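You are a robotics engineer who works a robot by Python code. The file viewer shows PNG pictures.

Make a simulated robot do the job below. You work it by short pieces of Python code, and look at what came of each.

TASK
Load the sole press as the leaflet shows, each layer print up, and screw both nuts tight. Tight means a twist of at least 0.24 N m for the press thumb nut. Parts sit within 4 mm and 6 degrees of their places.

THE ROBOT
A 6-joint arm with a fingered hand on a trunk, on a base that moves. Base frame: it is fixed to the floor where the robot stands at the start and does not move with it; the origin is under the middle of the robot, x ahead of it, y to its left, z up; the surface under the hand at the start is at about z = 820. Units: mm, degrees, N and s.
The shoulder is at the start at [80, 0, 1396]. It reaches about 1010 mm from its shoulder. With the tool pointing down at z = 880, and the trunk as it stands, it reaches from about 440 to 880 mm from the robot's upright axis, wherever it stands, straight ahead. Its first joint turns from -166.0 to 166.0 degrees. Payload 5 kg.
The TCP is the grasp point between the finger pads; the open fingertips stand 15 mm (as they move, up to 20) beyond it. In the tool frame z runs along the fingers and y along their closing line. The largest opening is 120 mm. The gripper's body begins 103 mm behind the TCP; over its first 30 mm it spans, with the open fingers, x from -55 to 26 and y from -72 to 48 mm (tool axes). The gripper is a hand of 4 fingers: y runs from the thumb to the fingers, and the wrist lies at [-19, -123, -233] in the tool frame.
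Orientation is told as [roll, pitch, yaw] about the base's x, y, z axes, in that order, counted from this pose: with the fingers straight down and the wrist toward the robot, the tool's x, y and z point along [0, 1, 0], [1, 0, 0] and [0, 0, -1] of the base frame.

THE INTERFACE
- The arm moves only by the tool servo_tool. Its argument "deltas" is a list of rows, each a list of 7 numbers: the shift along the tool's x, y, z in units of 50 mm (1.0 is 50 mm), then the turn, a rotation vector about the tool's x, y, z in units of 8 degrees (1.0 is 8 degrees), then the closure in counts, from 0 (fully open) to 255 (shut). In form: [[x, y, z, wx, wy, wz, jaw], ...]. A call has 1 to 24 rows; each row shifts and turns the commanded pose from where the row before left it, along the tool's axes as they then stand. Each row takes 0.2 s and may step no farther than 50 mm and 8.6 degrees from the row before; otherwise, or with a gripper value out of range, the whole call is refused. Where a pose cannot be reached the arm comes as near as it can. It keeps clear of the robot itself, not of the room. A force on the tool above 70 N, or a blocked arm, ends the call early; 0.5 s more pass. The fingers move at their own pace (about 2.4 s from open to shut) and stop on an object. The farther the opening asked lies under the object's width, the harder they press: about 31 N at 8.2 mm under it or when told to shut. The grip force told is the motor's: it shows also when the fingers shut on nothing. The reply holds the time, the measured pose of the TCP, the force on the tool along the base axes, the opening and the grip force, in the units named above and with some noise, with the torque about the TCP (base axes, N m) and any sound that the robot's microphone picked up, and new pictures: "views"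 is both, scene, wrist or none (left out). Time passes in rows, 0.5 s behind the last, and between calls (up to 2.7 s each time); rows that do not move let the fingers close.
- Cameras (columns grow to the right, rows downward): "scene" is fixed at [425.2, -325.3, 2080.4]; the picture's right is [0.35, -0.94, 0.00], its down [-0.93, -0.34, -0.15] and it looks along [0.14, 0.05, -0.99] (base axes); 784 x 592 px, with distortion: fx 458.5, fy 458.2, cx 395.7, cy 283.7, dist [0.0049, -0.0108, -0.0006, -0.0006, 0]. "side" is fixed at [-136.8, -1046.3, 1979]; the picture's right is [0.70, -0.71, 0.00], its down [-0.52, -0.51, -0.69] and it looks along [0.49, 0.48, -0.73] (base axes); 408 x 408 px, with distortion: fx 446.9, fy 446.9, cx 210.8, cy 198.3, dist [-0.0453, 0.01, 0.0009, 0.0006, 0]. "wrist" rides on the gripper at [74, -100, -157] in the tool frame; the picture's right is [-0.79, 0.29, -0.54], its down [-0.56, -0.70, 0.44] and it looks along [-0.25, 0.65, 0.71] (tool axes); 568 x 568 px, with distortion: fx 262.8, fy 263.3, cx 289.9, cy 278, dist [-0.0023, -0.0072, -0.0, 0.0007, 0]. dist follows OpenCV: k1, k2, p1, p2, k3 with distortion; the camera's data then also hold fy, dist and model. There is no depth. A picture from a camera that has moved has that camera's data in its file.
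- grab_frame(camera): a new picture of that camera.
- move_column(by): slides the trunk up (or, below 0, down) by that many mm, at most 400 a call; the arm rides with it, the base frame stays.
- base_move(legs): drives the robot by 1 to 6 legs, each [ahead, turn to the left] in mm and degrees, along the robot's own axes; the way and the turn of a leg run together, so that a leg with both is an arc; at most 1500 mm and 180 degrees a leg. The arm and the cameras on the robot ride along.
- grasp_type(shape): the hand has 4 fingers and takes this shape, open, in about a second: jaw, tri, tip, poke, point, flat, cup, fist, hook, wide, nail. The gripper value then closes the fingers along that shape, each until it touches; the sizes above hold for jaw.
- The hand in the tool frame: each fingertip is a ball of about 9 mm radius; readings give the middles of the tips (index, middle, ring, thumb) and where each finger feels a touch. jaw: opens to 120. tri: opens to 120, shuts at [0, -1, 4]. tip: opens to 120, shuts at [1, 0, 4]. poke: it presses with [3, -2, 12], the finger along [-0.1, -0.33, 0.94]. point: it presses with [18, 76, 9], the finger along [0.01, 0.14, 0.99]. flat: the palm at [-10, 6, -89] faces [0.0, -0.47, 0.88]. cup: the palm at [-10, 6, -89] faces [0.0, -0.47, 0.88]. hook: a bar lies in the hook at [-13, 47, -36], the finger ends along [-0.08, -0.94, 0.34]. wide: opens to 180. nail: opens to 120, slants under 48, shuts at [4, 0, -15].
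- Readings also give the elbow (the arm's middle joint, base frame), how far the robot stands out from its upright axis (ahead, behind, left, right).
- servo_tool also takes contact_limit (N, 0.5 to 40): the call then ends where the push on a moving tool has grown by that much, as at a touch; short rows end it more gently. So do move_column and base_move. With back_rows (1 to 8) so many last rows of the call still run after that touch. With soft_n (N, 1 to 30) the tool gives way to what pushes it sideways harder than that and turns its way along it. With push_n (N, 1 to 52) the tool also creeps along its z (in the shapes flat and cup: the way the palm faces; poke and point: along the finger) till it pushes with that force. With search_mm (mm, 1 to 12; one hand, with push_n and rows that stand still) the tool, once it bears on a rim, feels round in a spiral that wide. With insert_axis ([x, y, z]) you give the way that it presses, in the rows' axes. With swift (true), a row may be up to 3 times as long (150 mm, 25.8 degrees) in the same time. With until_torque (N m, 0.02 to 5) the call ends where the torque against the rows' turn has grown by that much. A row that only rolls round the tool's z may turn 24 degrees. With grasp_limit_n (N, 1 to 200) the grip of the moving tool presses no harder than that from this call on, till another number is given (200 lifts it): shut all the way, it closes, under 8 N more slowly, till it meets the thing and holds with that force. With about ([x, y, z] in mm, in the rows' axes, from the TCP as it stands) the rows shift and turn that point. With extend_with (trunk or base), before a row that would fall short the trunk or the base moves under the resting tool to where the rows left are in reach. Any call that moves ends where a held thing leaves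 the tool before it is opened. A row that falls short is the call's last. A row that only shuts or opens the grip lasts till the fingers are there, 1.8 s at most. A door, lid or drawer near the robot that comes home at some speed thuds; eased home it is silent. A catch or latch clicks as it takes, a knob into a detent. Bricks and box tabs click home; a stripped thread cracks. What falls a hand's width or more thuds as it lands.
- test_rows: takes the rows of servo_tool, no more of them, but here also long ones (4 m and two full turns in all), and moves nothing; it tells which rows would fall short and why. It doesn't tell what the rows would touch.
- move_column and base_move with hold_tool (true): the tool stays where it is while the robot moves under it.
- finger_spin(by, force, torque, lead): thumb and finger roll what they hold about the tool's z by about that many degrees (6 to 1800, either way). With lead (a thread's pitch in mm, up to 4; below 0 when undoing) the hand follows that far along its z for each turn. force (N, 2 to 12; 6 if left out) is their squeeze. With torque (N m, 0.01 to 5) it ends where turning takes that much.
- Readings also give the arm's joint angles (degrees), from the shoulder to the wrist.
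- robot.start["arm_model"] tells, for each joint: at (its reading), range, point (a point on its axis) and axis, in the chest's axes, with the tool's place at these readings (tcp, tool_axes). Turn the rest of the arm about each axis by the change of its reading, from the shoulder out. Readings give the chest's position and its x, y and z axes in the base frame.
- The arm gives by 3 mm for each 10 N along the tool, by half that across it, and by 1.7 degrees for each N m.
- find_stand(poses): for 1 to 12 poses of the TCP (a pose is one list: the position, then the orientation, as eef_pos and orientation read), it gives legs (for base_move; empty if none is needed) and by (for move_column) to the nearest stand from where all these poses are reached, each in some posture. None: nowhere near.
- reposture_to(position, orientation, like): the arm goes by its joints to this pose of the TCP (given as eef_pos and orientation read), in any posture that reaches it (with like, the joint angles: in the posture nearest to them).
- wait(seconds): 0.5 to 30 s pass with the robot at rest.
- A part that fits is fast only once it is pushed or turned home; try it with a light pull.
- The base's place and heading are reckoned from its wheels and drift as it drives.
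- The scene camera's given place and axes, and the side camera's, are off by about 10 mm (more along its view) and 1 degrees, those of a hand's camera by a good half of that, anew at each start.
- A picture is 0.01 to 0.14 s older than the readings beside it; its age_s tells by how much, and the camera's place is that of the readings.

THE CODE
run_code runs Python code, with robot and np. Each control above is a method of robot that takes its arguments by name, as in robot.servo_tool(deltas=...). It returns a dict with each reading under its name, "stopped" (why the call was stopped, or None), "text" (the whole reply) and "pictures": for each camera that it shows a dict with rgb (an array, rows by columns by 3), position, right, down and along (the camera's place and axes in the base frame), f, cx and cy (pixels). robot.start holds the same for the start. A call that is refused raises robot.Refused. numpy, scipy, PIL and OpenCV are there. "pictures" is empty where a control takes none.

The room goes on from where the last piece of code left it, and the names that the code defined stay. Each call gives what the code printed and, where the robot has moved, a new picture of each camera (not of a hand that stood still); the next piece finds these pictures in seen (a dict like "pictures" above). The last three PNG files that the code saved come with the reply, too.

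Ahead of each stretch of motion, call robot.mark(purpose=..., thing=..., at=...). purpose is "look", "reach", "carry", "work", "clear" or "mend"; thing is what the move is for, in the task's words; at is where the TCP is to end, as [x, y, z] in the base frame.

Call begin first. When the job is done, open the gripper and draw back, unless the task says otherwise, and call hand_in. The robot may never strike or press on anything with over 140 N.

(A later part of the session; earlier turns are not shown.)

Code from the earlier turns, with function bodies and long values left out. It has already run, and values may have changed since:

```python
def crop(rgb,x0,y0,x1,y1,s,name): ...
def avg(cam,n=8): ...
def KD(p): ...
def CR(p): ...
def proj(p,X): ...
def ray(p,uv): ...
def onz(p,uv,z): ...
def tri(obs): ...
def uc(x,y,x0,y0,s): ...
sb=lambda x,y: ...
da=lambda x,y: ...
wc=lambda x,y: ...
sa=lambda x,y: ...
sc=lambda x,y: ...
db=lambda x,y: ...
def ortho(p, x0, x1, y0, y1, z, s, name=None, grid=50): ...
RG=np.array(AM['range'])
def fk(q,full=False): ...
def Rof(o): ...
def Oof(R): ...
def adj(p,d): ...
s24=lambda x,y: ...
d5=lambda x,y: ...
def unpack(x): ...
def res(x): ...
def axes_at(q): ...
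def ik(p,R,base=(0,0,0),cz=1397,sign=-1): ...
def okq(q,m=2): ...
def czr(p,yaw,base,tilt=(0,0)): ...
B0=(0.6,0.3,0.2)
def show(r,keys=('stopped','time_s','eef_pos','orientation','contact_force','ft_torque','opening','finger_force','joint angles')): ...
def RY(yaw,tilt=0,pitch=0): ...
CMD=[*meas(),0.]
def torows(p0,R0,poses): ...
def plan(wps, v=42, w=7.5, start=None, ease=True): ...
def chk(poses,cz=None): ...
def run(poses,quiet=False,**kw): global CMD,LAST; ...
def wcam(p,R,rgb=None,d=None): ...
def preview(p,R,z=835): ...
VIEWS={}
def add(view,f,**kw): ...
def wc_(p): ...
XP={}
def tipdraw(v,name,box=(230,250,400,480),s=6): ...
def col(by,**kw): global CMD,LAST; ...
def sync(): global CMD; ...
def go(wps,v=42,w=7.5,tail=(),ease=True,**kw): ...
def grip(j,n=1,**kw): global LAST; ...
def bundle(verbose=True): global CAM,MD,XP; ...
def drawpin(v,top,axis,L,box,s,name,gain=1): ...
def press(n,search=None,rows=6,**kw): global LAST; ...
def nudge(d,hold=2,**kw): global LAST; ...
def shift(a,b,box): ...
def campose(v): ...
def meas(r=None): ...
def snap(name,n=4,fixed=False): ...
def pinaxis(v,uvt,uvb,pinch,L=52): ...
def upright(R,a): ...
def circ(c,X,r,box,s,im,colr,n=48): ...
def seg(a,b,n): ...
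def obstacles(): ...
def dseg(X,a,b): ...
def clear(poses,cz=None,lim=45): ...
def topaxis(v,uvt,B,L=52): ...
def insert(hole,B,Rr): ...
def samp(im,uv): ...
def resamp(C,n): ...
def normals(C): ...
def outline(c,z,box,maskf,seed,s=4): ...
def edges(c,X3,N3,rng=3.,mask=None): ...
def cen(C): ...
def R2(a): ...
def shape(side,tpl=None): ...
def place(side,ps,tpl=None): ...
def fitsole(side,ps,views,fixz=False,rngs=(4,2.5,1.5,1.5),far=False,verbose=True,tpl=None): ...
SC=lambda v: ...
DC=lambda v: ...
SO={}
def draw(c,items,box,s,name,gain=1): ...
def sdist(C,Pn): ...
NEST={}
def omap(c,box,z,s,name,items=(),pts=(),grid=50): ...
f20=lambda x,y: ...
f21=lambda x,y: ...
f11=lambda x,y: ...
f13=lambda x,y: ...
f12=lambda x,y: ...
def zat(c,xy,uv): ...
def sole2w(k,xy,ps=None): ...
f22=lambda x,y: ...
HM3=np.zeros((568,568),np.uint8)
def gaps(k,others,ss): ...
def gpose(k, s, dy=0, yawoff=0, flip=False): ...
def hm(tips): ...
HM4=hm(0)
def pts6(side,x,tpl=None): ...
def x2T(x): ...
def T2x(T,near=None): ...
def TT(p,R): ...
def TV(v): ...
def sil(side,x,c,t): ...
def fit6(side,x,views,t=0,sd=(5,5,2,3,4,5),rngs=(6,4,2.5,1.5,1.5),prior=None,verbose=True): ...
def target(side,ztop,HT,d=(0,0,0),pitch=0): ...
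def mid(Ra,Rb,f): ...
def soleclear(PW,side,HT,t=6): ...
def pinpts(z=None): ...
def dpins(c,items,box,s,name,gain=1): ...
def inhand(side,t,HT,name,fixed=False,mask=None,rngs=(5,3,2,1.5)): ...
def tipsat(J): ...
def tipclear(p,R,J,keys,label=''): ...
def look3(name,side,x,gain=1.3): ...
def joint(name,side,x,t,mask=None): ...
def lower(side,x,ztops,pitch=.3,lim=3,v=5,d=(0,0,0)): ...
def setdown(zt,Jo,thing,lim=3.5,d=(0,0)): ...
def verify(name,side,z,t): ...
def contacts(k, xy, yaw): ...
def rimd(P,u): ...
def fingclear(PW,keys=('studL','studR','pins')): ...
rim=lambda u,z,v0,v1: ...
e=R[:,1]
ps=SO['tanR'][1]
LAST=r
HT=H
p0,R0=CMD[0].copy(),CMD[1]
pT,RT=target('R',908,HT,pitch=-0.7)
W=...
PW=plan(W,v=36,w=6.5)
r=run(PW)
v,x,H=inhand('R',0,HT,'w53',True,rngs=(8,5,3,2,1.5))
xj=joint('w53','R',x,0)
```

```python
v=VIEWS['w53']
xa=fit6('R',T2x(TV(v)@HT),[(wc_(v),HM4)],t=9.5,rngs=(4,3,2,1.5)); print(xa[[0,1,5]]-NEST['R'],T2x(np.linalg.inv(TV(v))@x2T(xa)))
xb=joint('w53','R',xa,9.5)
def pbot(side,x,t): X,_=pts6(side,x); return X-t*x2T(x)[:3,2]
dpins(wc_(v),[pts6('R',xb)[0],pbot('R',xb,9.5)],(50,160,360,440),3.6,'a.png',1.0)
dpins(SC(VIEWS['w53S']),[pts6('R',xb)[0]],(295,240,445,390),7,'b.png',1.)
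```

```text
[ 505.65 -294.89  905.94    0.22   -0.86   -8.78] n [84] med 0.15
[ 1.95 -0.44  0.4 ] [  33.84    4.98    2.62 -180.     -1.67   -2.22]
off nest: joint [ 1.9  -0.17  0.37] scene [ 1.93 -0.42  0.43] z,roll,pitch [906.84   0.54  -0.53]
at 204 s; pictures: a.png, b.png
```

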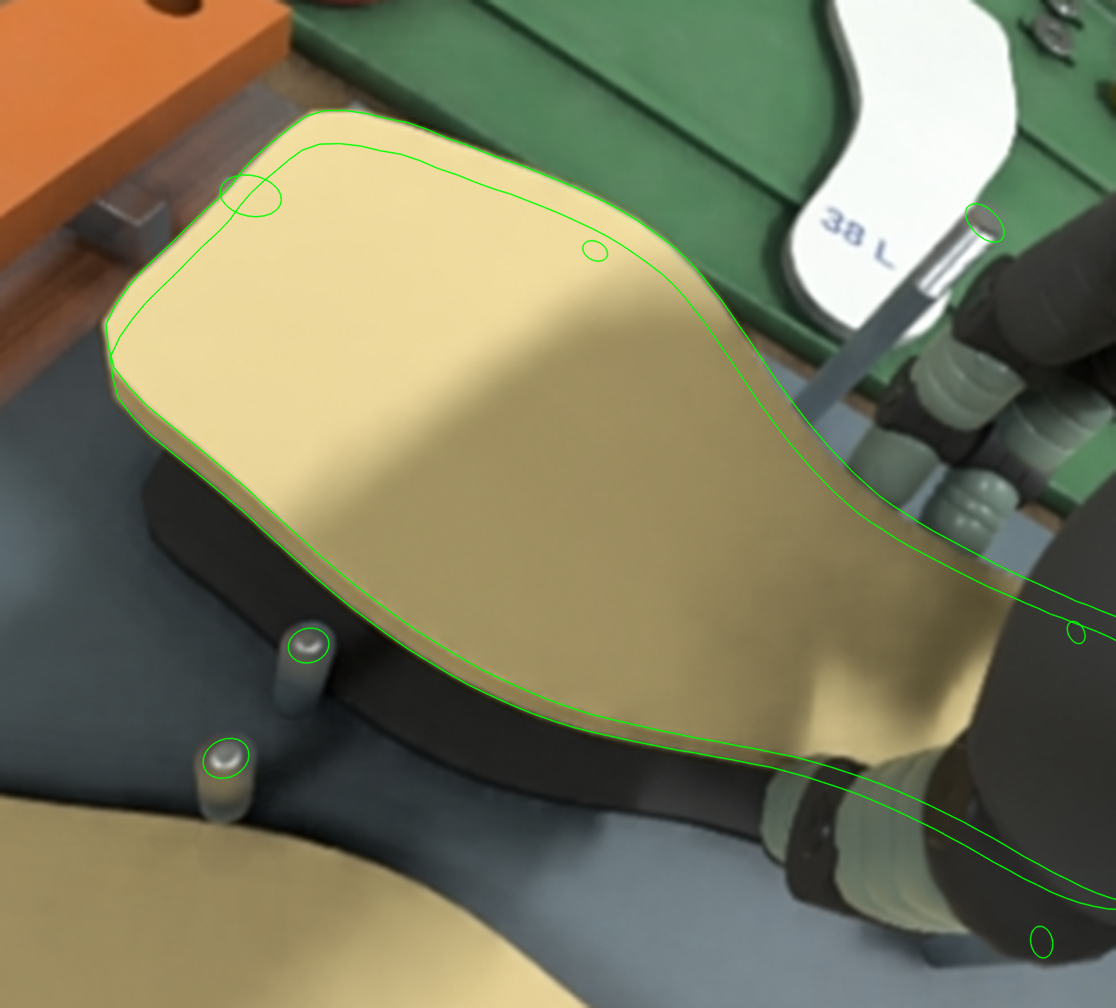

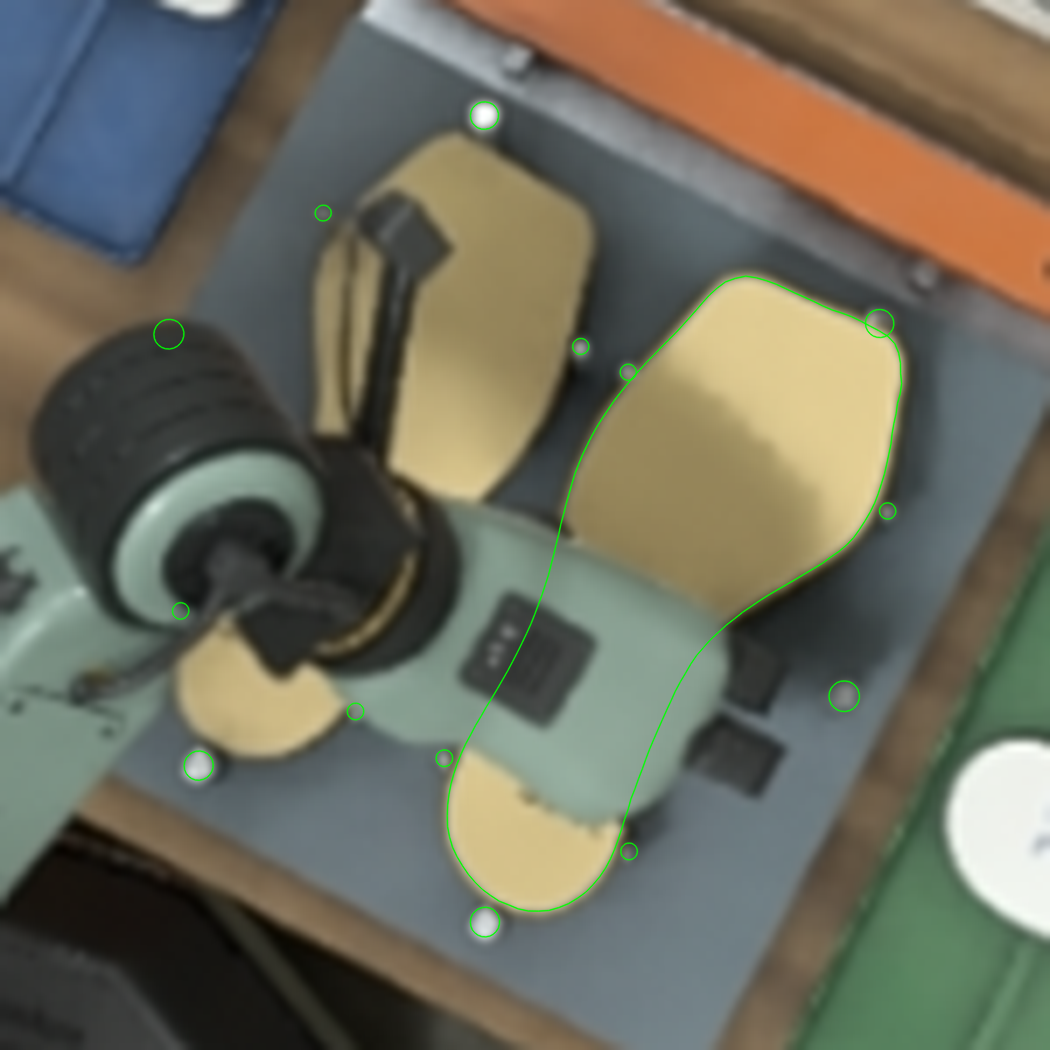

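```python
r=lower('R',xb,[900,881,860.2],pitch=.1,lim=3.5); print(r.get('touch'))
H=np.linalg.inv(TV(v))@x2T(xb)
v,x,H=inhand('R',9.5,H,'w54',True,rngs=(3,2,1.5)); xj=joint('w54','R',x,9.5)
if abs(xj[2]-861)<2.5 and np.abs(xj[[0,1,5]]-NEST['R']).max()<2.5:
    p,R=meas(); robot.mark(purpose='clear',thing='tan right layer',at=[float(p[0]),float(p[1]),968.]); r=grip(105)
    x=verify('w55','R',861,0)
```

```text
stopped=None | time_s=206.1 | eef_pos=[469.3, -282.8, 860.9] | orientation=[2.0, -0.3, -101.4] | contact_force=[0.8, -0.4, -1.0] | ft_torque=[-0.03, 0.04, 0.02] | opening=53.9 | finger_force=20.7 | joint angles=[21.9, 5.4, 0.0, 95.6, -36.3, -91.0, 76.2] | cz 1467.4
  err [-1.15  0.32  0.72] [-0.04  0.09  0.02]
[[12.1, 31.9, 4.6], [-12.7, 29.9, 4.8], None, [1.3, -31.3, 2.2]]
[ 502.67 -294.25  860.4    -0.34   -0.19   -9.28] n [82] med 0.15
  off nest [-1.03  0.2  -0.11] in hand [  33.94    4.95    2.2  -179.97   -1.63   -2.08]
off nest: joint [-0.86 -0.01 -0.1 ] scene [-1.08 -0.66 -0.11] z,roll,pitch [860.29  -0.61   0.04]
stopped=None | time_s=207.7 | eef_pos=[468.4, -283.2, 861.2] | orientation=[2.0, -0.3, -101.4] | contact_force=[-0.1, 0.3, -0.1] | ft_torque=[0.03, -0.01, -0.04] | opening=69.8 | finger_force=0.0 | joint angles=[22.0, 5.3, 0.0, 95.7, -36.2, -91.0, 76.1] | cz 1467.4
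  tips [[10.2, 43.8, 5.4], [-10.5, 43.9, 4.9], [-33.2, -8.4, -66.1], [-0.3, -44.8, 3.0]] {}
[ 501.23 -294.97  860.04   -0.17   -0.17   -9.23] n [91, 133, 155] med 0.22
lies off [-2.47 -0.52 -0.05] top [860.04  -0.17  -0.17]
at 208 s; pictures: scene, wrist, side
```

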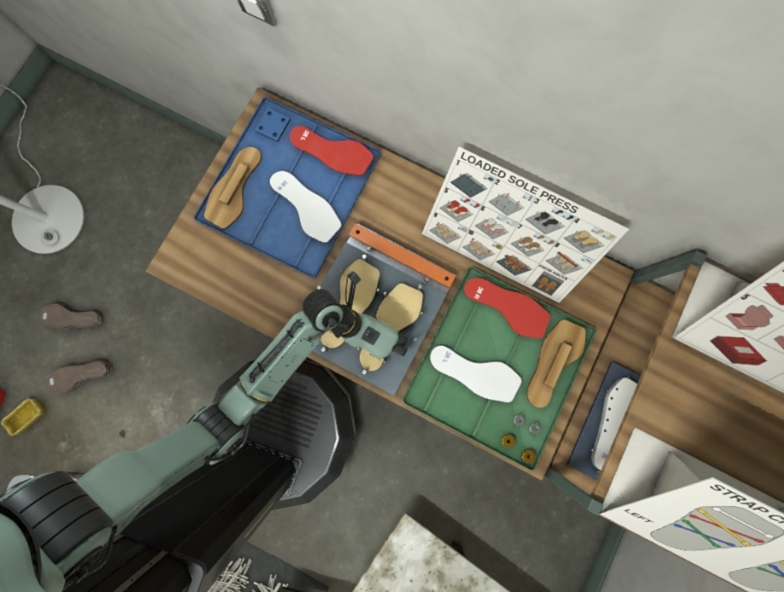

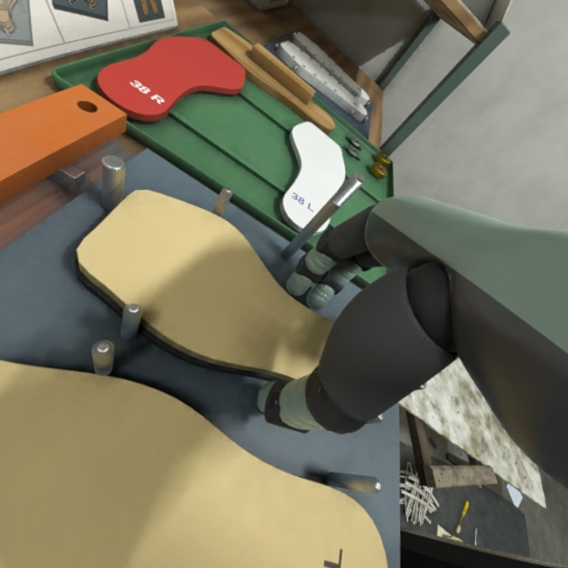

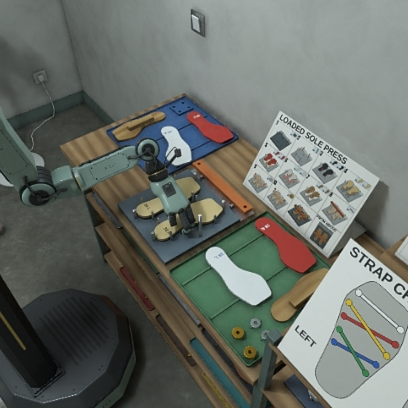

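```python
SO.pop('tanR',None)
S_=SC(VIEWS['w55S']); D_=DC(VIEWS['w55D'])
for k in ('redL','redR','whL','whR'):
    ps=SO[k][1]+([5,0,0,0] if k=='whL' else 0)
    ps=fitsole(SO[k][0],ps,[(S_,None),(D_,None)],fixz=True,rngs=(4,2.5,1.5,1.5)); SO[k]=(SO[k][0],ps)
def Hof(k,s,dy=0,yawoff=0,z=840.):
    xy,yaw,w=gpose(k,s,dy,yawoff); ps=SO[k][1]; return np.linalg.inv(TT(np.r_[xy,z],RY(yaw)))@x2T([ps[0],ps[1],839,0,0,ps[2]])
for k in ('redL','redR'):
  side=SO[k][0]
  for s in (-28,-35,-45):
    for yo in (-8,0,8):
        H=Hof(k,s,0,yo); o=[]
        for z in (868,905,945,975):
            p,R=target(side,z,H,pitch=-3); q=ik(p,R,B0,1560); o.append(None if q is None else round(q[5],1))
        p,R=target(side,868,H); Tw=p+tipsat(125)@R.T; st=XP['stud'+side][:2]
        xy,yaw,w=gpose(k,s,0,yo)
        print(k,s,yo,'yaw',round(Oof(R)[2],1),'q5',o,'q',np.round(q),'tips-stud',np.round(np.linalg.norm(Tw[:,:2]-st,axis=1)),'czr',czr(np.r_[xy,840],yaw,B0),[a[1] for a in contacts(k,xy,yaw)])
print(RG)
```

```text
[908.81  22.44 -95.86 839.  ] n [159, 158] med 0.15
[ 651.6  -584.47  -98.66  839.24] n [158, 158] med 0.16
[ 452.05 -556.5   -95.37  838.8 ] n [160, 160] med 0.21
[ 731.75   32.59 -114.98  839.  ] n [160, 159] med 0.18
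redL -28 -8 yaw 73.9 q5 [np.float64(-94.9), np.float64(-100.5), np.float64(-106.0), np.float64(-109.9)] q [  38.   16.    0.   85.   38. -110. -103.] tips-stud [ 47.  46. 125.] czr (1100, 1300) [10, 32, -1]
redL -28 0 yaw 81.9 q5 [np.float64(-97.7), np.float64(-103.5), np.float64(-109.2), np.float64(-113.2)] q [  37.   18.    0.   82.   37. -113. -109.] tips-stud [ 51.  44. 125.] czr (1100, 1320) [-2, 20, -11]
redL -28 8 yaw 89.9 q5 [np.float64(-100.1), np.float64(-106.2), np.float64(-112.1), np.float64(-116.3)] q [  36.   20.    0.   80.   35. -116. -116.] tips-stud [ 55.  44. 124.] czr (1100, 1300) [-11, 5, -22]
redL -35 -8 yaw 73.9 q5 [np.float64(-95.5), np.float64(-101.0), np.float64(-106.5), np.float64(-110.4)] q [  39.   15.    0.   86.   38. -110. -103.] tips-stud [ 50.  46. 126.] czr (1100, 1300) [6, 28, 1]
redL -35 0 yaw 81.9 q5 [np.float64(-98.3), np.float64(-104.0), np.float64(-109.7), np.float64(-113.8)] q [  38.   17.    0.   84.   37. -114. -109.] tips-stud [ 55.  45. 126.] czr (1100, 1300) [-4, 13, -8]
redL -35 8 yaw 89.9 q5 [np.float64(-100.7), np.float64(-106.8), np.float64(-112.7), np.float64(-116.8)] q [  36.   19.    0.   81.   35. -117. -116.] tips-stud [ 60.  46. 124.] czr (1100, 1300) [-12, -4, -19]
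redL -45 -8 yaw 73.9 q5 [np.float64(-96.2), np.float64(-101.7), np.float64(-107.2), np.float64(-111.1)] q [  39.   14.    0.   88.   38. -111. -103.] tips-stud [ 56.  48. 128.] czr (1100, 1300) [4, 12, 5]
redL -45 0 yaw 81.9 q5 [np.float64(-99.1), np.float64(-104.8), np.float64(-110.4), np.float64(-114.5)] q [  38.   16.    0.   85.   37. -114. -109.] tips-stud [ 61.  48. 127.] czr (1100, 1300) [-4, 2, -6]
redL -45 8 yaw 89.9 q5 [np.float64(-101.6), np.float64(-107.6), np.float64(-113.4), np.float64(-117.6)] q [  37.   18.    0.   83.   35. -118. -116.] tips-stud [ 66.  50. 125.] czr (1100, 1300) [-15, -10, -15]
redR -28 -8 yaw 72.8 q5 [np.float64(-94.4), np.float64(-101.0), np.float64(-107.2), np.float64(-111.4)] q [  48.   25.    0.   72.   36. -111. -113.] tips-stud [126. 120.  48.] czr (1100, 1280) [17, 23, 6]
redR -28 0 yaw 80.8 q5 [np.float64(-95.9), np.float64(-103.2), np.float64(-109.7), np.float64(-114.1)] q [  47.   27.    0.   69.   33. -114. -120.] tips-stud [126. 122.  45.] czr (1100, 1240) [7, 15, -4]
redR -28 8 yaw 88.8 q5 [np.float64(-96.8), np.float64(-104.9), np.float64(-111.9), np.float64(-116.5)] q [  45.   29.    0.   66.   31. -117. -127.] tips-stud [125. 124.  44.] czr (1100, 1160) [-2, 6, -21]
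redR -35 -8 yaw 72.8 q5 [np.float64(-95.2), np.float64(-101.8), np.float64(-107.9), np.float64(-112.1)] q [  49.   24.    0.   73.   36. -112. -113.] tips-stud [127. 120.  51.] czr (1100, 1300) [15, 23, 10]
redR -35 0 yaw 80.8 q5 [np.float64(-96.9), np.float64(-104.0), np.float64(-110.4), np.float64(-114.8)] q [  47.   26.    0.   70.   33. -115. -120.] tips-stud [127. 122.  48.] czr (1100, 1260) [4, 14, -1]
redR -35 8 yaw 88.8 q5 [np.float64(-98.0), np.float64(-105.8), np.float64(-112.7), np.float64(-117.2)] q [  46.   28.    0.   67.   31. -117. -127.] tips-stud [127. 124.  46.] czr (1100, 1200) [-5, 3, -12]
redR -45 -8 yaw 72.8 q5 [np.float64(-96.4), np.float64(-102.7), np.float64(-108.8), np.float64(-113.0)] q [  49.   23.    0.   75.   36. -113. -113.] tips-stud [129. 120.  57.] czr (1100, 1320) [11, 21, 12]
redR -45 0 yaw 80.8 q5 [np.float64(-98.2), np.float64(-105.0), np.float64(-111.4), np.float64(-115.7)] q [  48.   25.    0.   72.   33. -116. -120.] tips-stud [129. 123.  53.] czr (1100, 1280) [1, 9, 4]
redR -45 8 yaw 88.8 q5 [np.float64(-99.5), np.float64(-107.0), np.float64(-113.7), np.float64(-118.2)] q [  47.   26.    0.   69.   31. -118. -127.] tips-stud [130. 125.  50.] czr (1100, 1220) [-8, -1, -6]
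[[-164.  164.]
 [ -66.  124.]
 [   0.    0.]
 [   2.  147.]
 [-164.  164.]
 [-115.  115.]
 [-172.  172.]]
at 208 s; pictures: none, as the robot has not moved
```

```python
sync(); p0,R0=CMD[0].copy(),CMD[1]; cz=LAST['chest position'][2]
xy,yaw,w=gpose('redR',-38,-15,-4); print(xy,yaw,w,contacts('redR',gpose('redR',-38,0,-4)[0],yaw),czr(np.r_[xy,840],yaw,B0))
for c_ in (1240,1260,1280,1300,1320): print(c_,np.round(ik(np.r_[xy,840],RY(yaw),B0,c_),1) if ik(np.r_[xy,840],RY(yaw),B0,c_) is not None else None)
for J in (62,66,70): Tw=tipclear(np.r_[xy,848],RY(yaw),J,['redR'],J); print(rimd(Tw[:2],775))
cg=1262; dz=cz-(cg+28)
W=[(p0+[0,0,108],R0,105),([505,-350,1015],RY(-72),66),(np.r_[xy+[-25,40],866+dz],RY(yaw-14),66),(np.r_[xy,868+dz],RY(yaw),66)]
PW=plan(W); chk(PW); clear(PW); fingclear(PW)
clear([(np.r_[xy,840],RY(yaw),66)],cg,lim=70)
print(XP['leafBL'],XP['leafBR'],XP['leafTL'],XP['leafTR'])
```

```text
[ 648.93 -544.56] -12.657551908049342 57.88392053501655 [(np.float64(27.5), 8), (np.float64(32.5), 18), (np.float64(29.0), 6)] (1100, 1320)
1240 [ 50.6  55.3   0.   46.7  22.7 -72.6 -38.9]
1260 [ 50.6  54.9   0.   44.1  23.1 -69.8 -40.1]
1280 [ 50.6  54.8   0.   40.9  23.6 -66.9 -41.5]
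1300 [ 50.6  55.1   0.   37.   24.3 -63.5 -43.1]
1320 [ 50.6  55.9   0.   31.9  25.3 -59.7 -45.2]
62 {'redR': [12.0, 6.2, 41.3]}
[-4.4 -7.4]
66 {'redR': [11.1, 5.3, 40.3]}
[-5.4 -8.3]
70 {'redR': [10.2, 4.4, 39.4]}
[-6.3 -9.3]
16 rows; q min [  22.    6.    0.   44.  -38. -104.  -40.] max [ 51.  55.   0. 114.  23. -70.  74.]
clearance {}
finger clearance {(0, 'studR'): (23, 1), (1, 'pins'): (29, 0)}
clearance {}
[ 767.87 -292.88  826.68] [ 710.17 -709.47  826.63] [ 916.65 -313.59 1086.48] [ 858.49 -730.09 1086.46]
at 208 s; pictures: none, as the robot has not moved
```

```python
xy,yaw,w=gpose('redR',-42,-15,4); print(xy,yaw); J=56
Tw=tipclear(np.r_[xy,848],RY(yaw),J,['redR'],J); print(rimd(Tw[:2],775))
cg=1262; dz=cz-(cg+28)
W=[(p0+[0,0,108],R0,105),([505,-350,1015],RY(-70),J),(np.r_[xy+[-25,40],866+dz],RY(yaw-14),J),(np.r_[xy,868+dz],RY(yaw),J)]
PW=plan(W); chk(PW); fingclear(PW); clear([(np.r_[xy,840],RY(yaw),J)],cg,lim=70); print(ik(np.r_[xy,840],RY(yaw),B0,cg))
robot.mark(purpose='clear',thing='tan right layer',at=[float(v) for v in W[0][0]])
r=go(W[:1],v=46,ease=False,quiet=True)
robot.mark(purpose='reach',thing='red right layer',at=[float(xy[0]),float(xy[1]),848.])
r=go(W[1:]); p,_=meas()
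VIEWS['s56']=avg('scene',8)
r=col(868-p[2])
v=snap('w56',6,True); c=wc_(v)
ps=fitsole(*SO['redR'],[(c,HM3)],fixz=True,rngs=(4,2.5,1.5,1.5))
draw(c,[place('R',ps)[0],rim(775,836,-680,-380),rim(780,836,-680,-380)],(100,150,420,470),3.6,'a.png',1.2)
x=fit6('R',[*NEST['R'][:2],860,0,0,NEST['R'][2]],[(SC(VIEWS['w56S']),None)],t=0,sd=(5,5,.01,.01,.01,5),rngs=(2,1.5)); print('tanR off',x[[0,1,5]]-NEST['R'])
```

```text
[ 648.89 -542.63] -4.657551908049342
56 {'redR': [12.1, 10.7, 43.3]}
[-4.6 -4.5]
17 rows; q min [  22.    6.    0.   36.  -38. -105.  -50.] max [ 51.  58.   0. 114.  28. -70.  74.]
finger clearance {(0, 'studR'): (23, 1), (1, 'pins'): (29, 0)}
clearance {}
[ 51.41  58.46   0.    36.49  27.73 -69.92 -50.36]
stopped=None | time_s=212.3 | eef_pos=[650.6, -542.7, 1048.5] | orientation=[0.2, 0.0, -4.7] | contact_force=[0.3, -0.5, -0.6] | ft_torque=[-0.02, 0.0, 0.01] | opening=92.1 | finger_force=0.2 | joint angles=[51.1, 58.6, 0.0, 36.7, 27.7, -70.1, -50.0] | cz 1467.4
  err [ 1.67 -0.36  3.13] [-0.01 -0.16  0.1 ]
stopped=None | time_s=215.4 | eef_pos=[650.8, -542.0, 869.4] | orientation=[0.1, -0.1, -4.8] | contact_force=[0.7, 0.6, 0.5] | ft_torque=[0.01, -0.02, -0.02] | opening=92.1 | finger_force=0.1 | joint angles=[51.1, 58.4, 0.0, 36.8, 27.7, -70.0, -50.0] | cz 1287.4
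  err [ 1.63 -1.22  4.1 ]
[ 652.08 -585.37  -98.68  839.24] n [109] med 0.22
[ 502.13 -295.29  860.      0.     -0.     -9.17] n [160] med 0.14
tanR off [-1.57 -0.84  0.01]
at 215 s; pictures: scene, wrist, side, a.png
```

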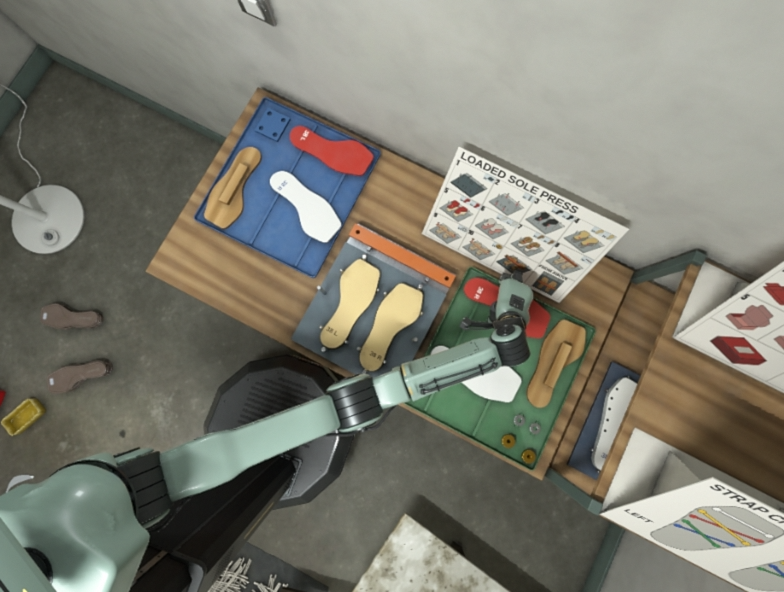

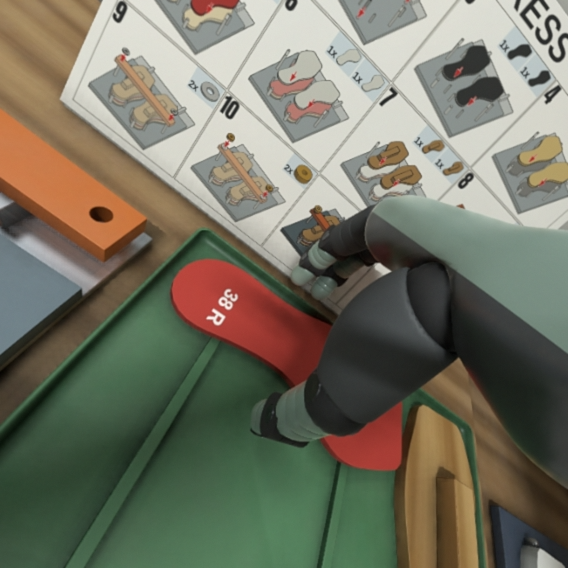

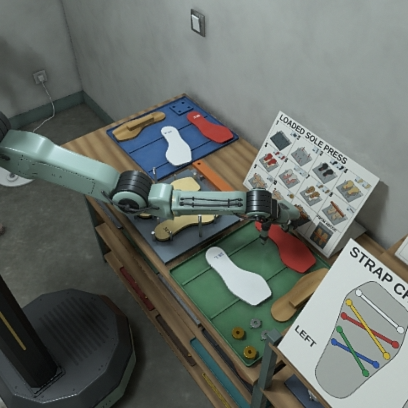

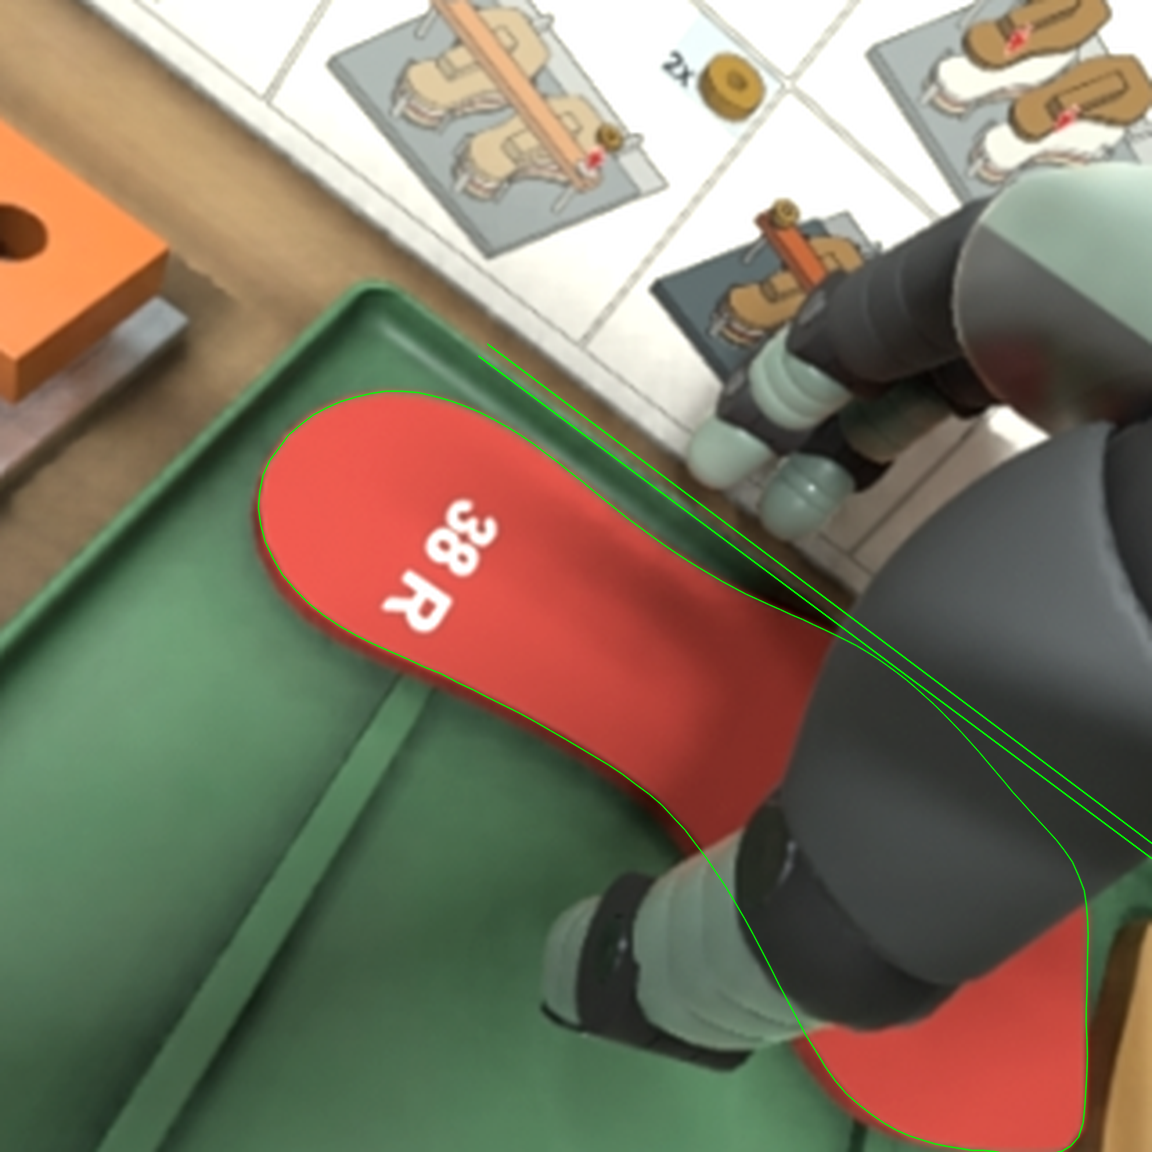

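```python
SO['redR']=('R',ps); print(v['eef'],Oof(v['R']),v['tips'])
for J in (56,62,68,74):
    Tw=tipclear(v['eef'],v['R'],J,['redR'],J); print(rimd(Tw[:2],775))
Tw=v['eef']+v['tips']@v['R'].T; print(sdist(place(*SO['redR'])[0],Tw[:,:2]),rimd(Tw[:2],775),Tw[:,2])
tipdraw(v,'a.png',(260,230,360,330),9)
```

```text
[ 650.52 -543.85  868.97] [-0.11 -0.33 -4.75] [[ 11.6  56.2   5.1]
 [-10.7  54.6   5.4]
 [-33.2  -8.4 -66.1]
 [  0.3 -57.1   2.6]]
56 {'redR': [13.3, 11.8, 42.2]}
[-2.8 -2.7]
62 {'redR': [11.9, 10.4, 40.8]}
[-4.2 -4.1]
68 {'redR': [10.5, 9.0, 39.3]}
[-5.6 -5.5]
74 {'redR': [9.1, 7.6, 37.9]}
[-7.  -6.9]
[ 13.44  11.49 -13.41  42.16] [-2.7 -3.2] [864.17 863.91 935.09 866.04]
at 215 s; pictures: a.png
```

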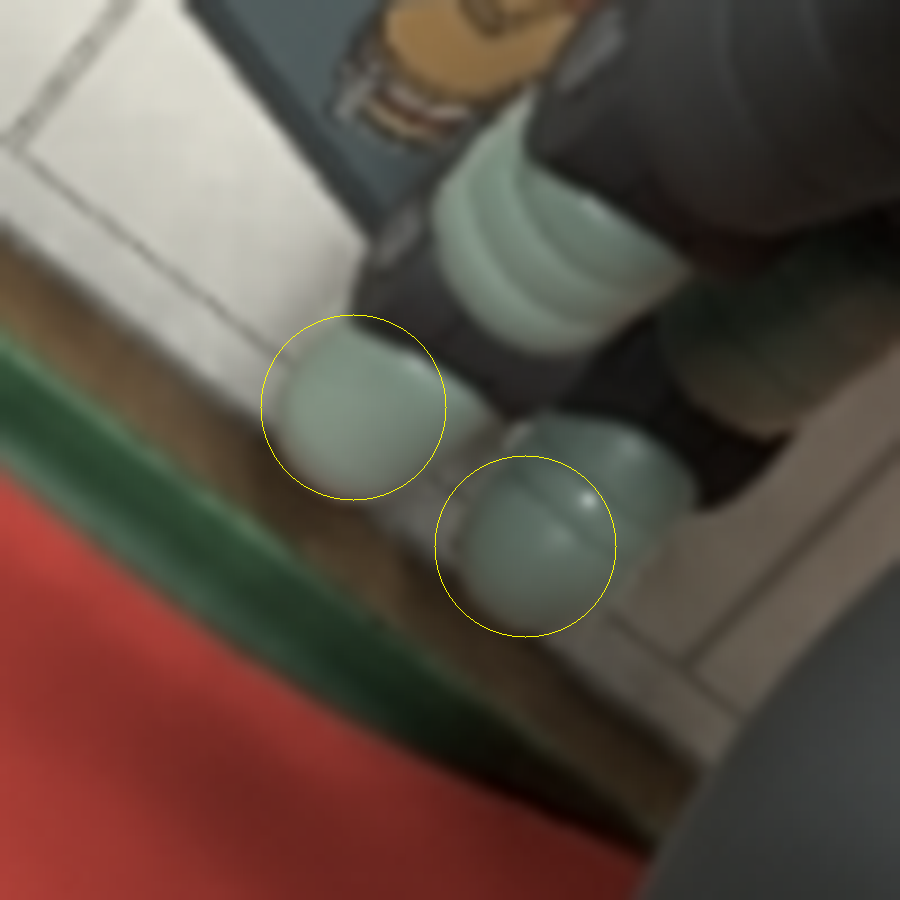

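```python
r=grip(79)
r=col(847.8-869.2,contact_limit=2.5); print(r.get('touch'))
v=snap('w57',6,False); c=wc_(v); ps=fitsole(*SO['redR'],[(c,HM3)],fixz=True,rngs=(3,2.5,1.5,1.5))
Tw=v['eef']+v['tips']@v['R'].T; print(sdist(place('R',ps)[0],Tw[:,:2]),rimd(Tw[:2],775),Tw[:,2])
```

```text
stopped=None | time_s=216.0 | eef_pos=[649.4, -542.8, 868.4] | orientation=[0.1, 0.0, -4.8] | contact_force=[-0.2, -0.8, 0.1] | ft_torque=[-0.02, -0.03, -0.03] | opening=83.3 | finger_force=0.0 | joint angles=[51.1, 58.4, 0.0, 36.7, 27.7, -69.9, -50.1] | cz 1287.3
  tips [[11.0, 51.2, 5.0], [-12.1, 51.9, 5.1], [-33.2, -8.4, -66.1], [0.3, -49.9, 4.3]] {}
stopped=None | time_s=218.0 | eef_pos=[650.8, -542.8, 847.3] | orientation=[0.1, -0.3, -4.8] | contact_force=[0.8, 0.7, 2.0] | ft_torque=[-0.02, -0.08, -0.01] | opening=82.6 | finger_force=0.1 | joint angles=[51.1, 58.4, 0.0, 36.9, 27.8, -69.9, -50.1] | cz 1267.6
  err [ 1.15 -0.42  4.05]
[None, [-12.1, 51.3, 11.7], None, None]
[ 651.11 -584.29  -98.62  839.24] n [99] med 0.24
[  9.05   9.17 -14.02  36.37] [-8.2 -6.4] [842.76 842.71 913.65 843.96]
at 218 s; pictures: scene, wrist, side
```

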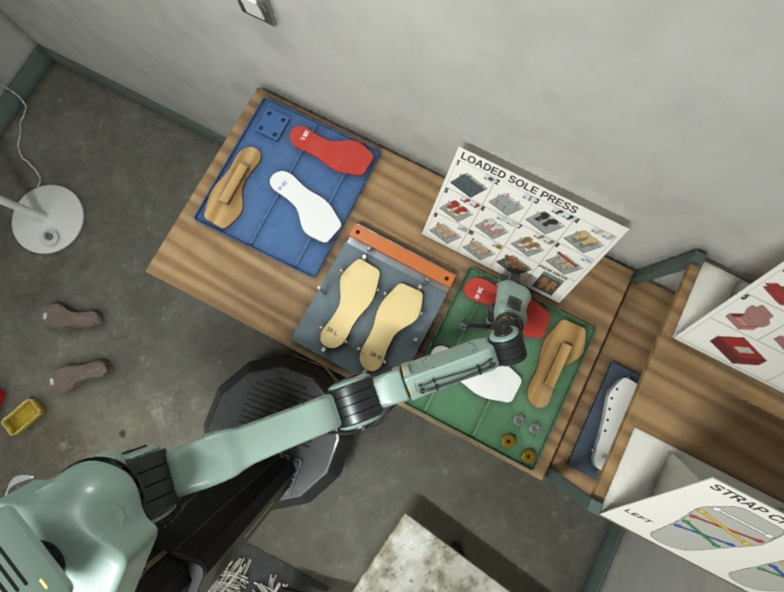

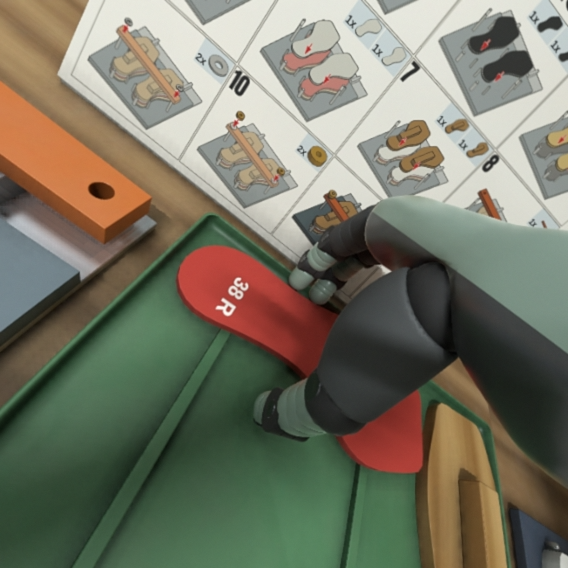

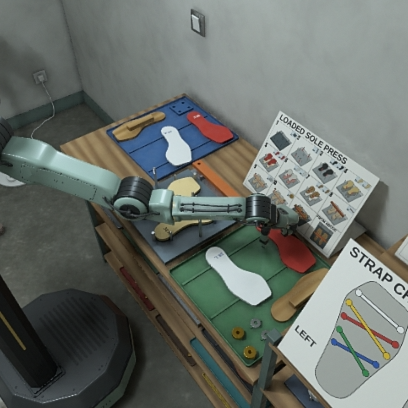

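```python
SO['redR']=('R',ps)
robot.mark(purpose='work',thing='red right layer (drawn off the tray rim)',at=[646.,-542.5,847.5])
rows=[[0,-1.5/50,0,0,0,0,100.],[0,-1.5/50,0,0,0,0,121.],[0,-1.5/50,0,0,0,0,121.],[0,0,0,0,0,0,121.],[0,0,0,0,0,3/8,105.],[0,0,0,0,0,3/8,105.]]
r=robot.servo_tool(deltas=rows); LAST=r; CMD[2]=105; sync(); show(r); print(r.get('touch'))
v=snap('w58',6,False); c=wc_(v); ps=fitsole('R',SO['redR'][1]+[-10,0,2,0],[(c,HM3)],fixz=True,rngs=(8,5,3,2.5,1.5,1.5))
Tw=v['eef']+v['tips']@v['R'].T; print(sdist(place('R',ps)[0],Tw[:,:2]),rimd(Tw[:2],775),Tw[:,2])
draw(c,[place('R',ps)[0]],(130,180,450,500),3.4,'a.png',1.2)
```

```text
stopped=None | time_s=219.6 | eef_pos=[645.4, -541.4, 845.7] | orientation=[0.1, -0.3, -10.5] | contact_force=[0.6, 0.1, 0.5] | ft_torque=[0.01, -0.03, 0.03] | opening=69.8 | finger_force=0.1 | joint angles=[50.7, 54.4, 0.0, 44.9, 24.5, -71.0, -42.4] | cz 1267.6
[None, [-14.0, 38.4, 7.8], None, None]
[ 640.67 -587.15  -93.66  839.24] n [96] med 0.24
[ 12.65   8.98 -15.61  19.83] [-19.1 -18.6] [842.38 841.69 911.39 843.52]
at 220 s; pictures: scene, wrist, side, a.png
```

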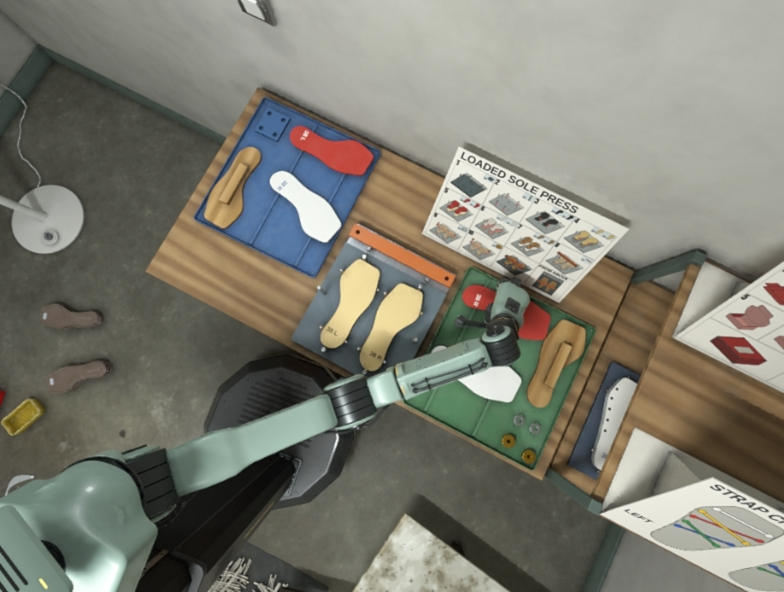

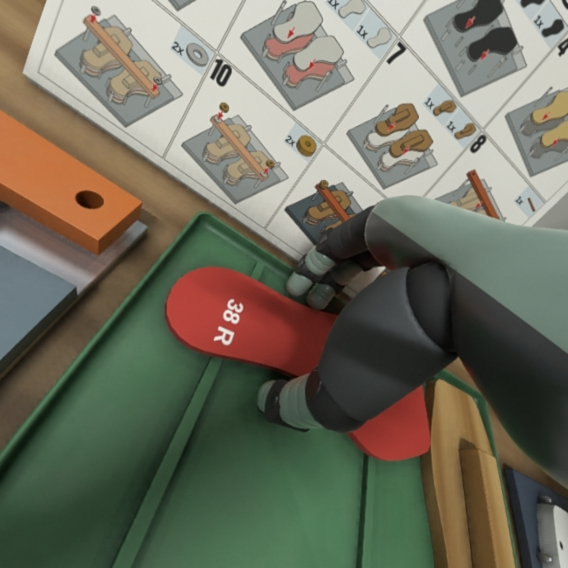

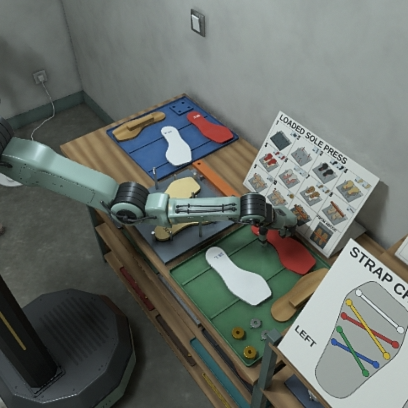

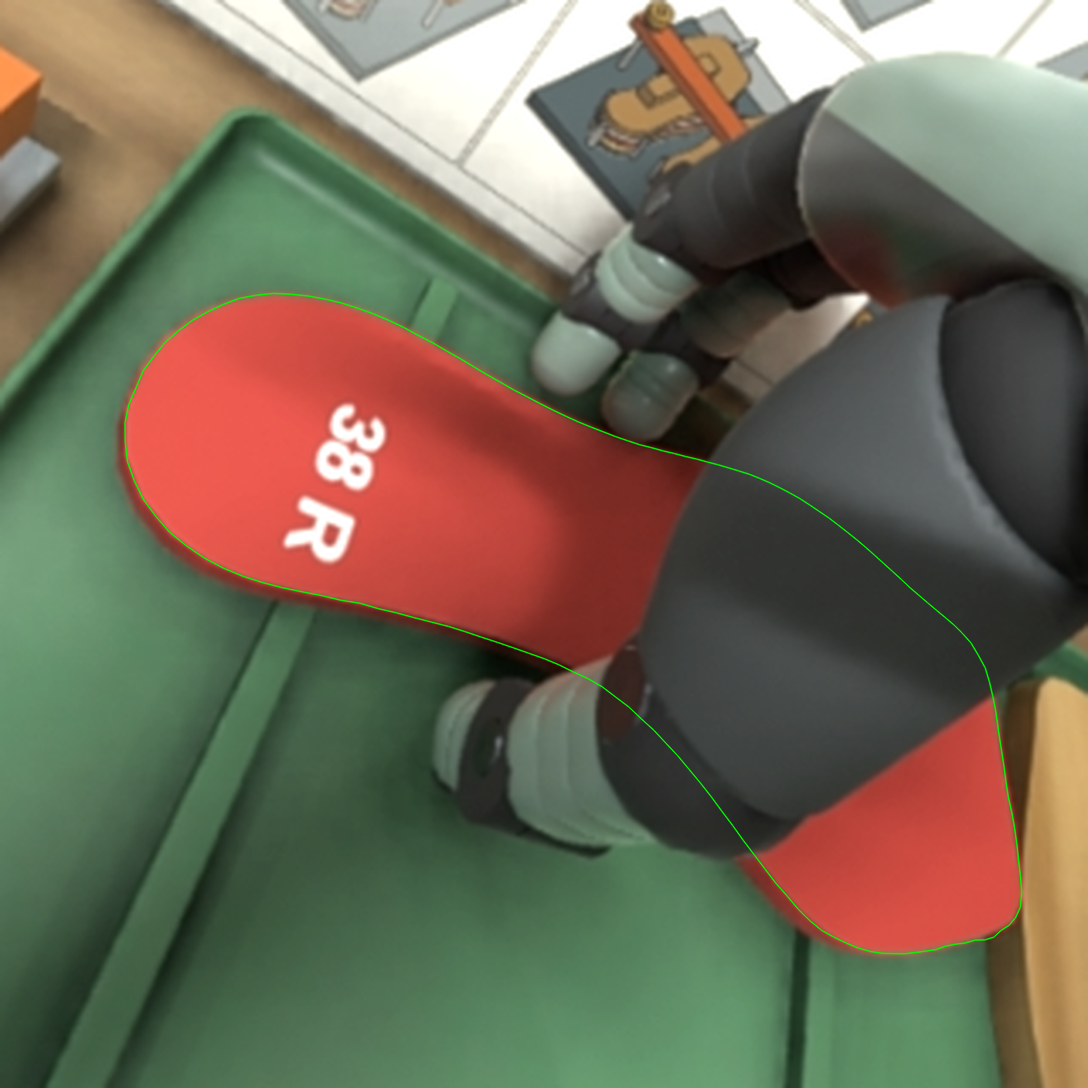

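```python
SO['redR']=('R',ps); xy,yaw,w=gpose('redR',-41,-1.0,-3); print(xy,yaw,contacts('redR',xy,yaw))
sync(); P,R0=CMD[0].copy(),CMD[1]; print(P); R=RY(yaw)
Tw=tipclear(np.r_[xy,840],R,105,['redR']); print(rimd(Tw[:2],775))
robot.mark(purpose='reach',thing='red right layer',at=[float(xy[0]),float(xy[1]),839.5])
G=np.r_[xy,P[2]]
r=run([(P+(G-P)*[.9,.4,0],mid(R0,R,.5),105),(G-[0,0,2.5],R,105),(np.r_[xy,839.3],R,105)],contact_limit=4); print(r.get('touch'))
v=snap('w59',6,False); c=wc_(v); ps=SO['redR'][1]
x=fit6('R',[ps[0],ps[1],839.2,0,0,ps[2]],[(c,HM3)],t=0,sd=(5,5,3,.5,.5,5),rngs=(4,3,2,1.5)); HT=np.linalg.inv(TV(v))@x2T(x); print(v['eef'],T2x(HT))
Tw=v['eef']+v['tips']@v['R'].T; print(sdist(pts6('R',x)[0],Tw[:,:2]),rimd(Tw[:2],775),Tw[:,2])
```

```text
[ 648.36 -546.5 ] -6.663820313041924 [(np.float64(28.5), 6), (np.float64(32.5), 16), (np.float64(28.0), 6)]
[ 645.99 -541.71  846.76]
 {'redR': [15.8, 10.7, 17.5]}
[-15.7 -16.4]
stopped=None | time_s=220.5 | eef_pos=[648.5, -548.0, 839.4] | orientation=[0.2, 0.5, -6.8] | contact_force=[0.1, 1.0, 1.9] | ft_torque=[-0.03, -0.09, 0.04] | opening=69.5 | finger_force=0.1 | joint angles=[51.2, 58.9, 0.0, 34.9, 26.8, -68.2, -48.7] | cz 1267.7
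  err [-0.24 -1.48 -0.7 ] [ 0.22  0.4  -0.02]
[None, [-17.3, 42.5, 15.4], None, None]
[ 640.46 -587.13  837.65   -0.15   -0.04  -93.63] n [98] med 0.25
[ 648.12 -547.99  838.6 ] [ -39.77   -3.04    0.86 -179.74    0.23  176.94]
[ 14.72  10.6  -23.42  17.92] [-16.9 -16.1] [833.62 833.25 903.26 836.04]
at 221 s; pictures: scene, wrist, side
```

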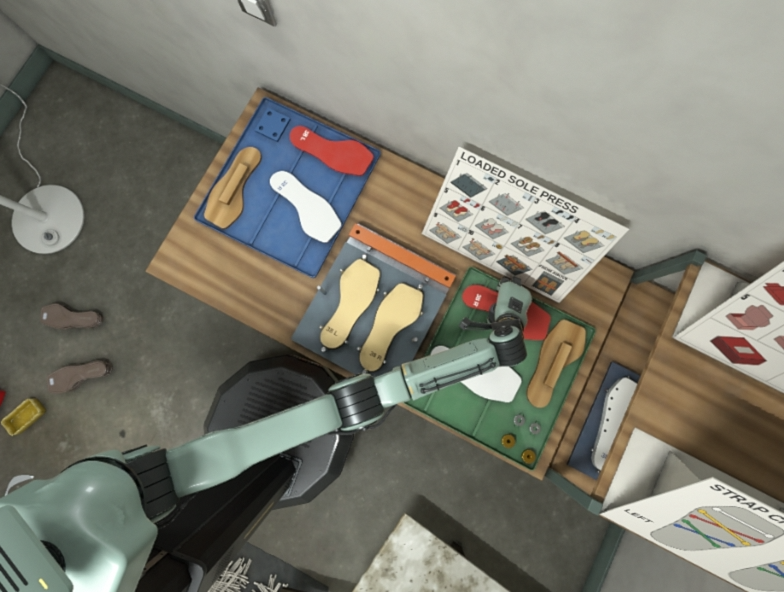

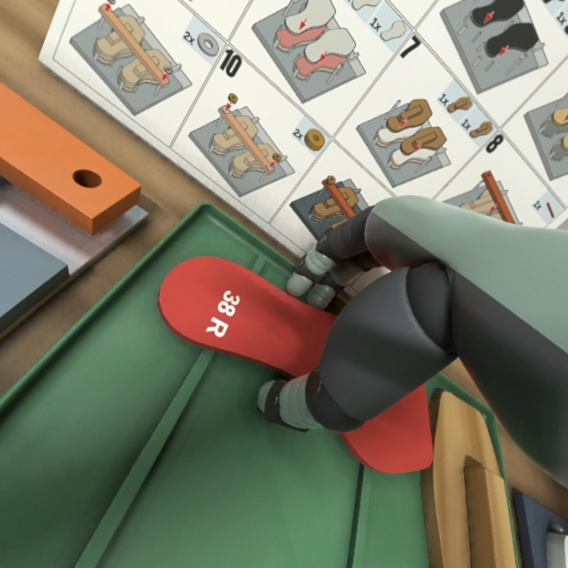

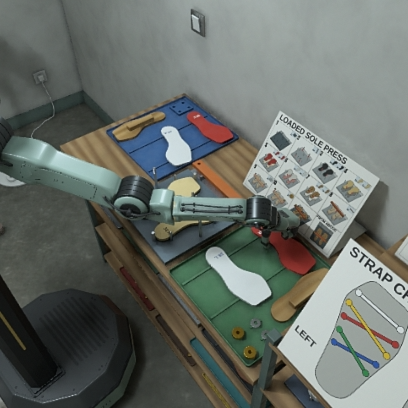

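```python
r=grip(255,2,grasp_limit_n=20)
robot.mark(purpose='carry',thing='red right layer',at=[463.,-280.,868.])
r=col(40); print(r.get('touch'),r['fingertips'])
v,x,H=inhand('R',0,HT,'w60',rngs=(10,7,5,3,2,1.5))
draw(wc_(v),[pts6('R',x)[0],pbot('R',x,7)],(130,180,480,530),3.2,'a.png',1.2)
```

```text
stopped=None | time_s=221.8 | eef_pos=[648.3, -547.8, 839.0] | orientation=[0.4, 0.2, -6.8] | contact_force=[0.5, 0.7, 3.0] | ft_torque=[0.0, -0.13, -0.01] | opening=54.6 | finger_force=19.8 | joint angles=[51.2, 58.7, 0.0, 35.2, 27.0, -68.3, -48.7] | cz 1267.6
  tips [[11.9, 33.8, 5.0], [-10.8, 38.4, 3.8], [-33.3, -7.4, -68.8], [-0.4, -38.1, 3.0]] {'touch': [[11.3, 29.1, 7.5], [-13.0, 31.5, 4.0], None, [1.1, -30.4, 3.1]]}
stopped=None | time_s=222.9 | eef_pos=[648.1, -547.5, 877.3] | orientation=[0.2, 0.3, -6.8] | contact_force=[0.1, 0.1, 0.0] | ft_torque=[0.05, -0.01, 0.04] | opening=53.4 | finger_force=19.6 | joint angles=[51.2, 58.7, 0.0, 35.3, 26.8, -68.5, -48.5] | cz 1304.3
  err [ 1.22  0.2  -0.9 ]
[[9.6, 26.9, 5.1], [-13.6, 31.4, 4.2], None, [0.2, -29.8, 3.6]] [[11.3, 32.7, 4.6], [-10.8, 38.4, 3.8], [-33.2, -5.5, -76.9], [-0.4, -38.1, 3.0]]
[ 639.28 -584.21  874.72    3.35   -0.55  -95.5 ] n [96] med 0.35
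  off nest [ 135.58 -289.76  -86.33] in hand [ -38.87   -5.69    3.56 -176.32    0.78  178.68]
at 223 s; pictures: scene, wrist, side, a.png
```

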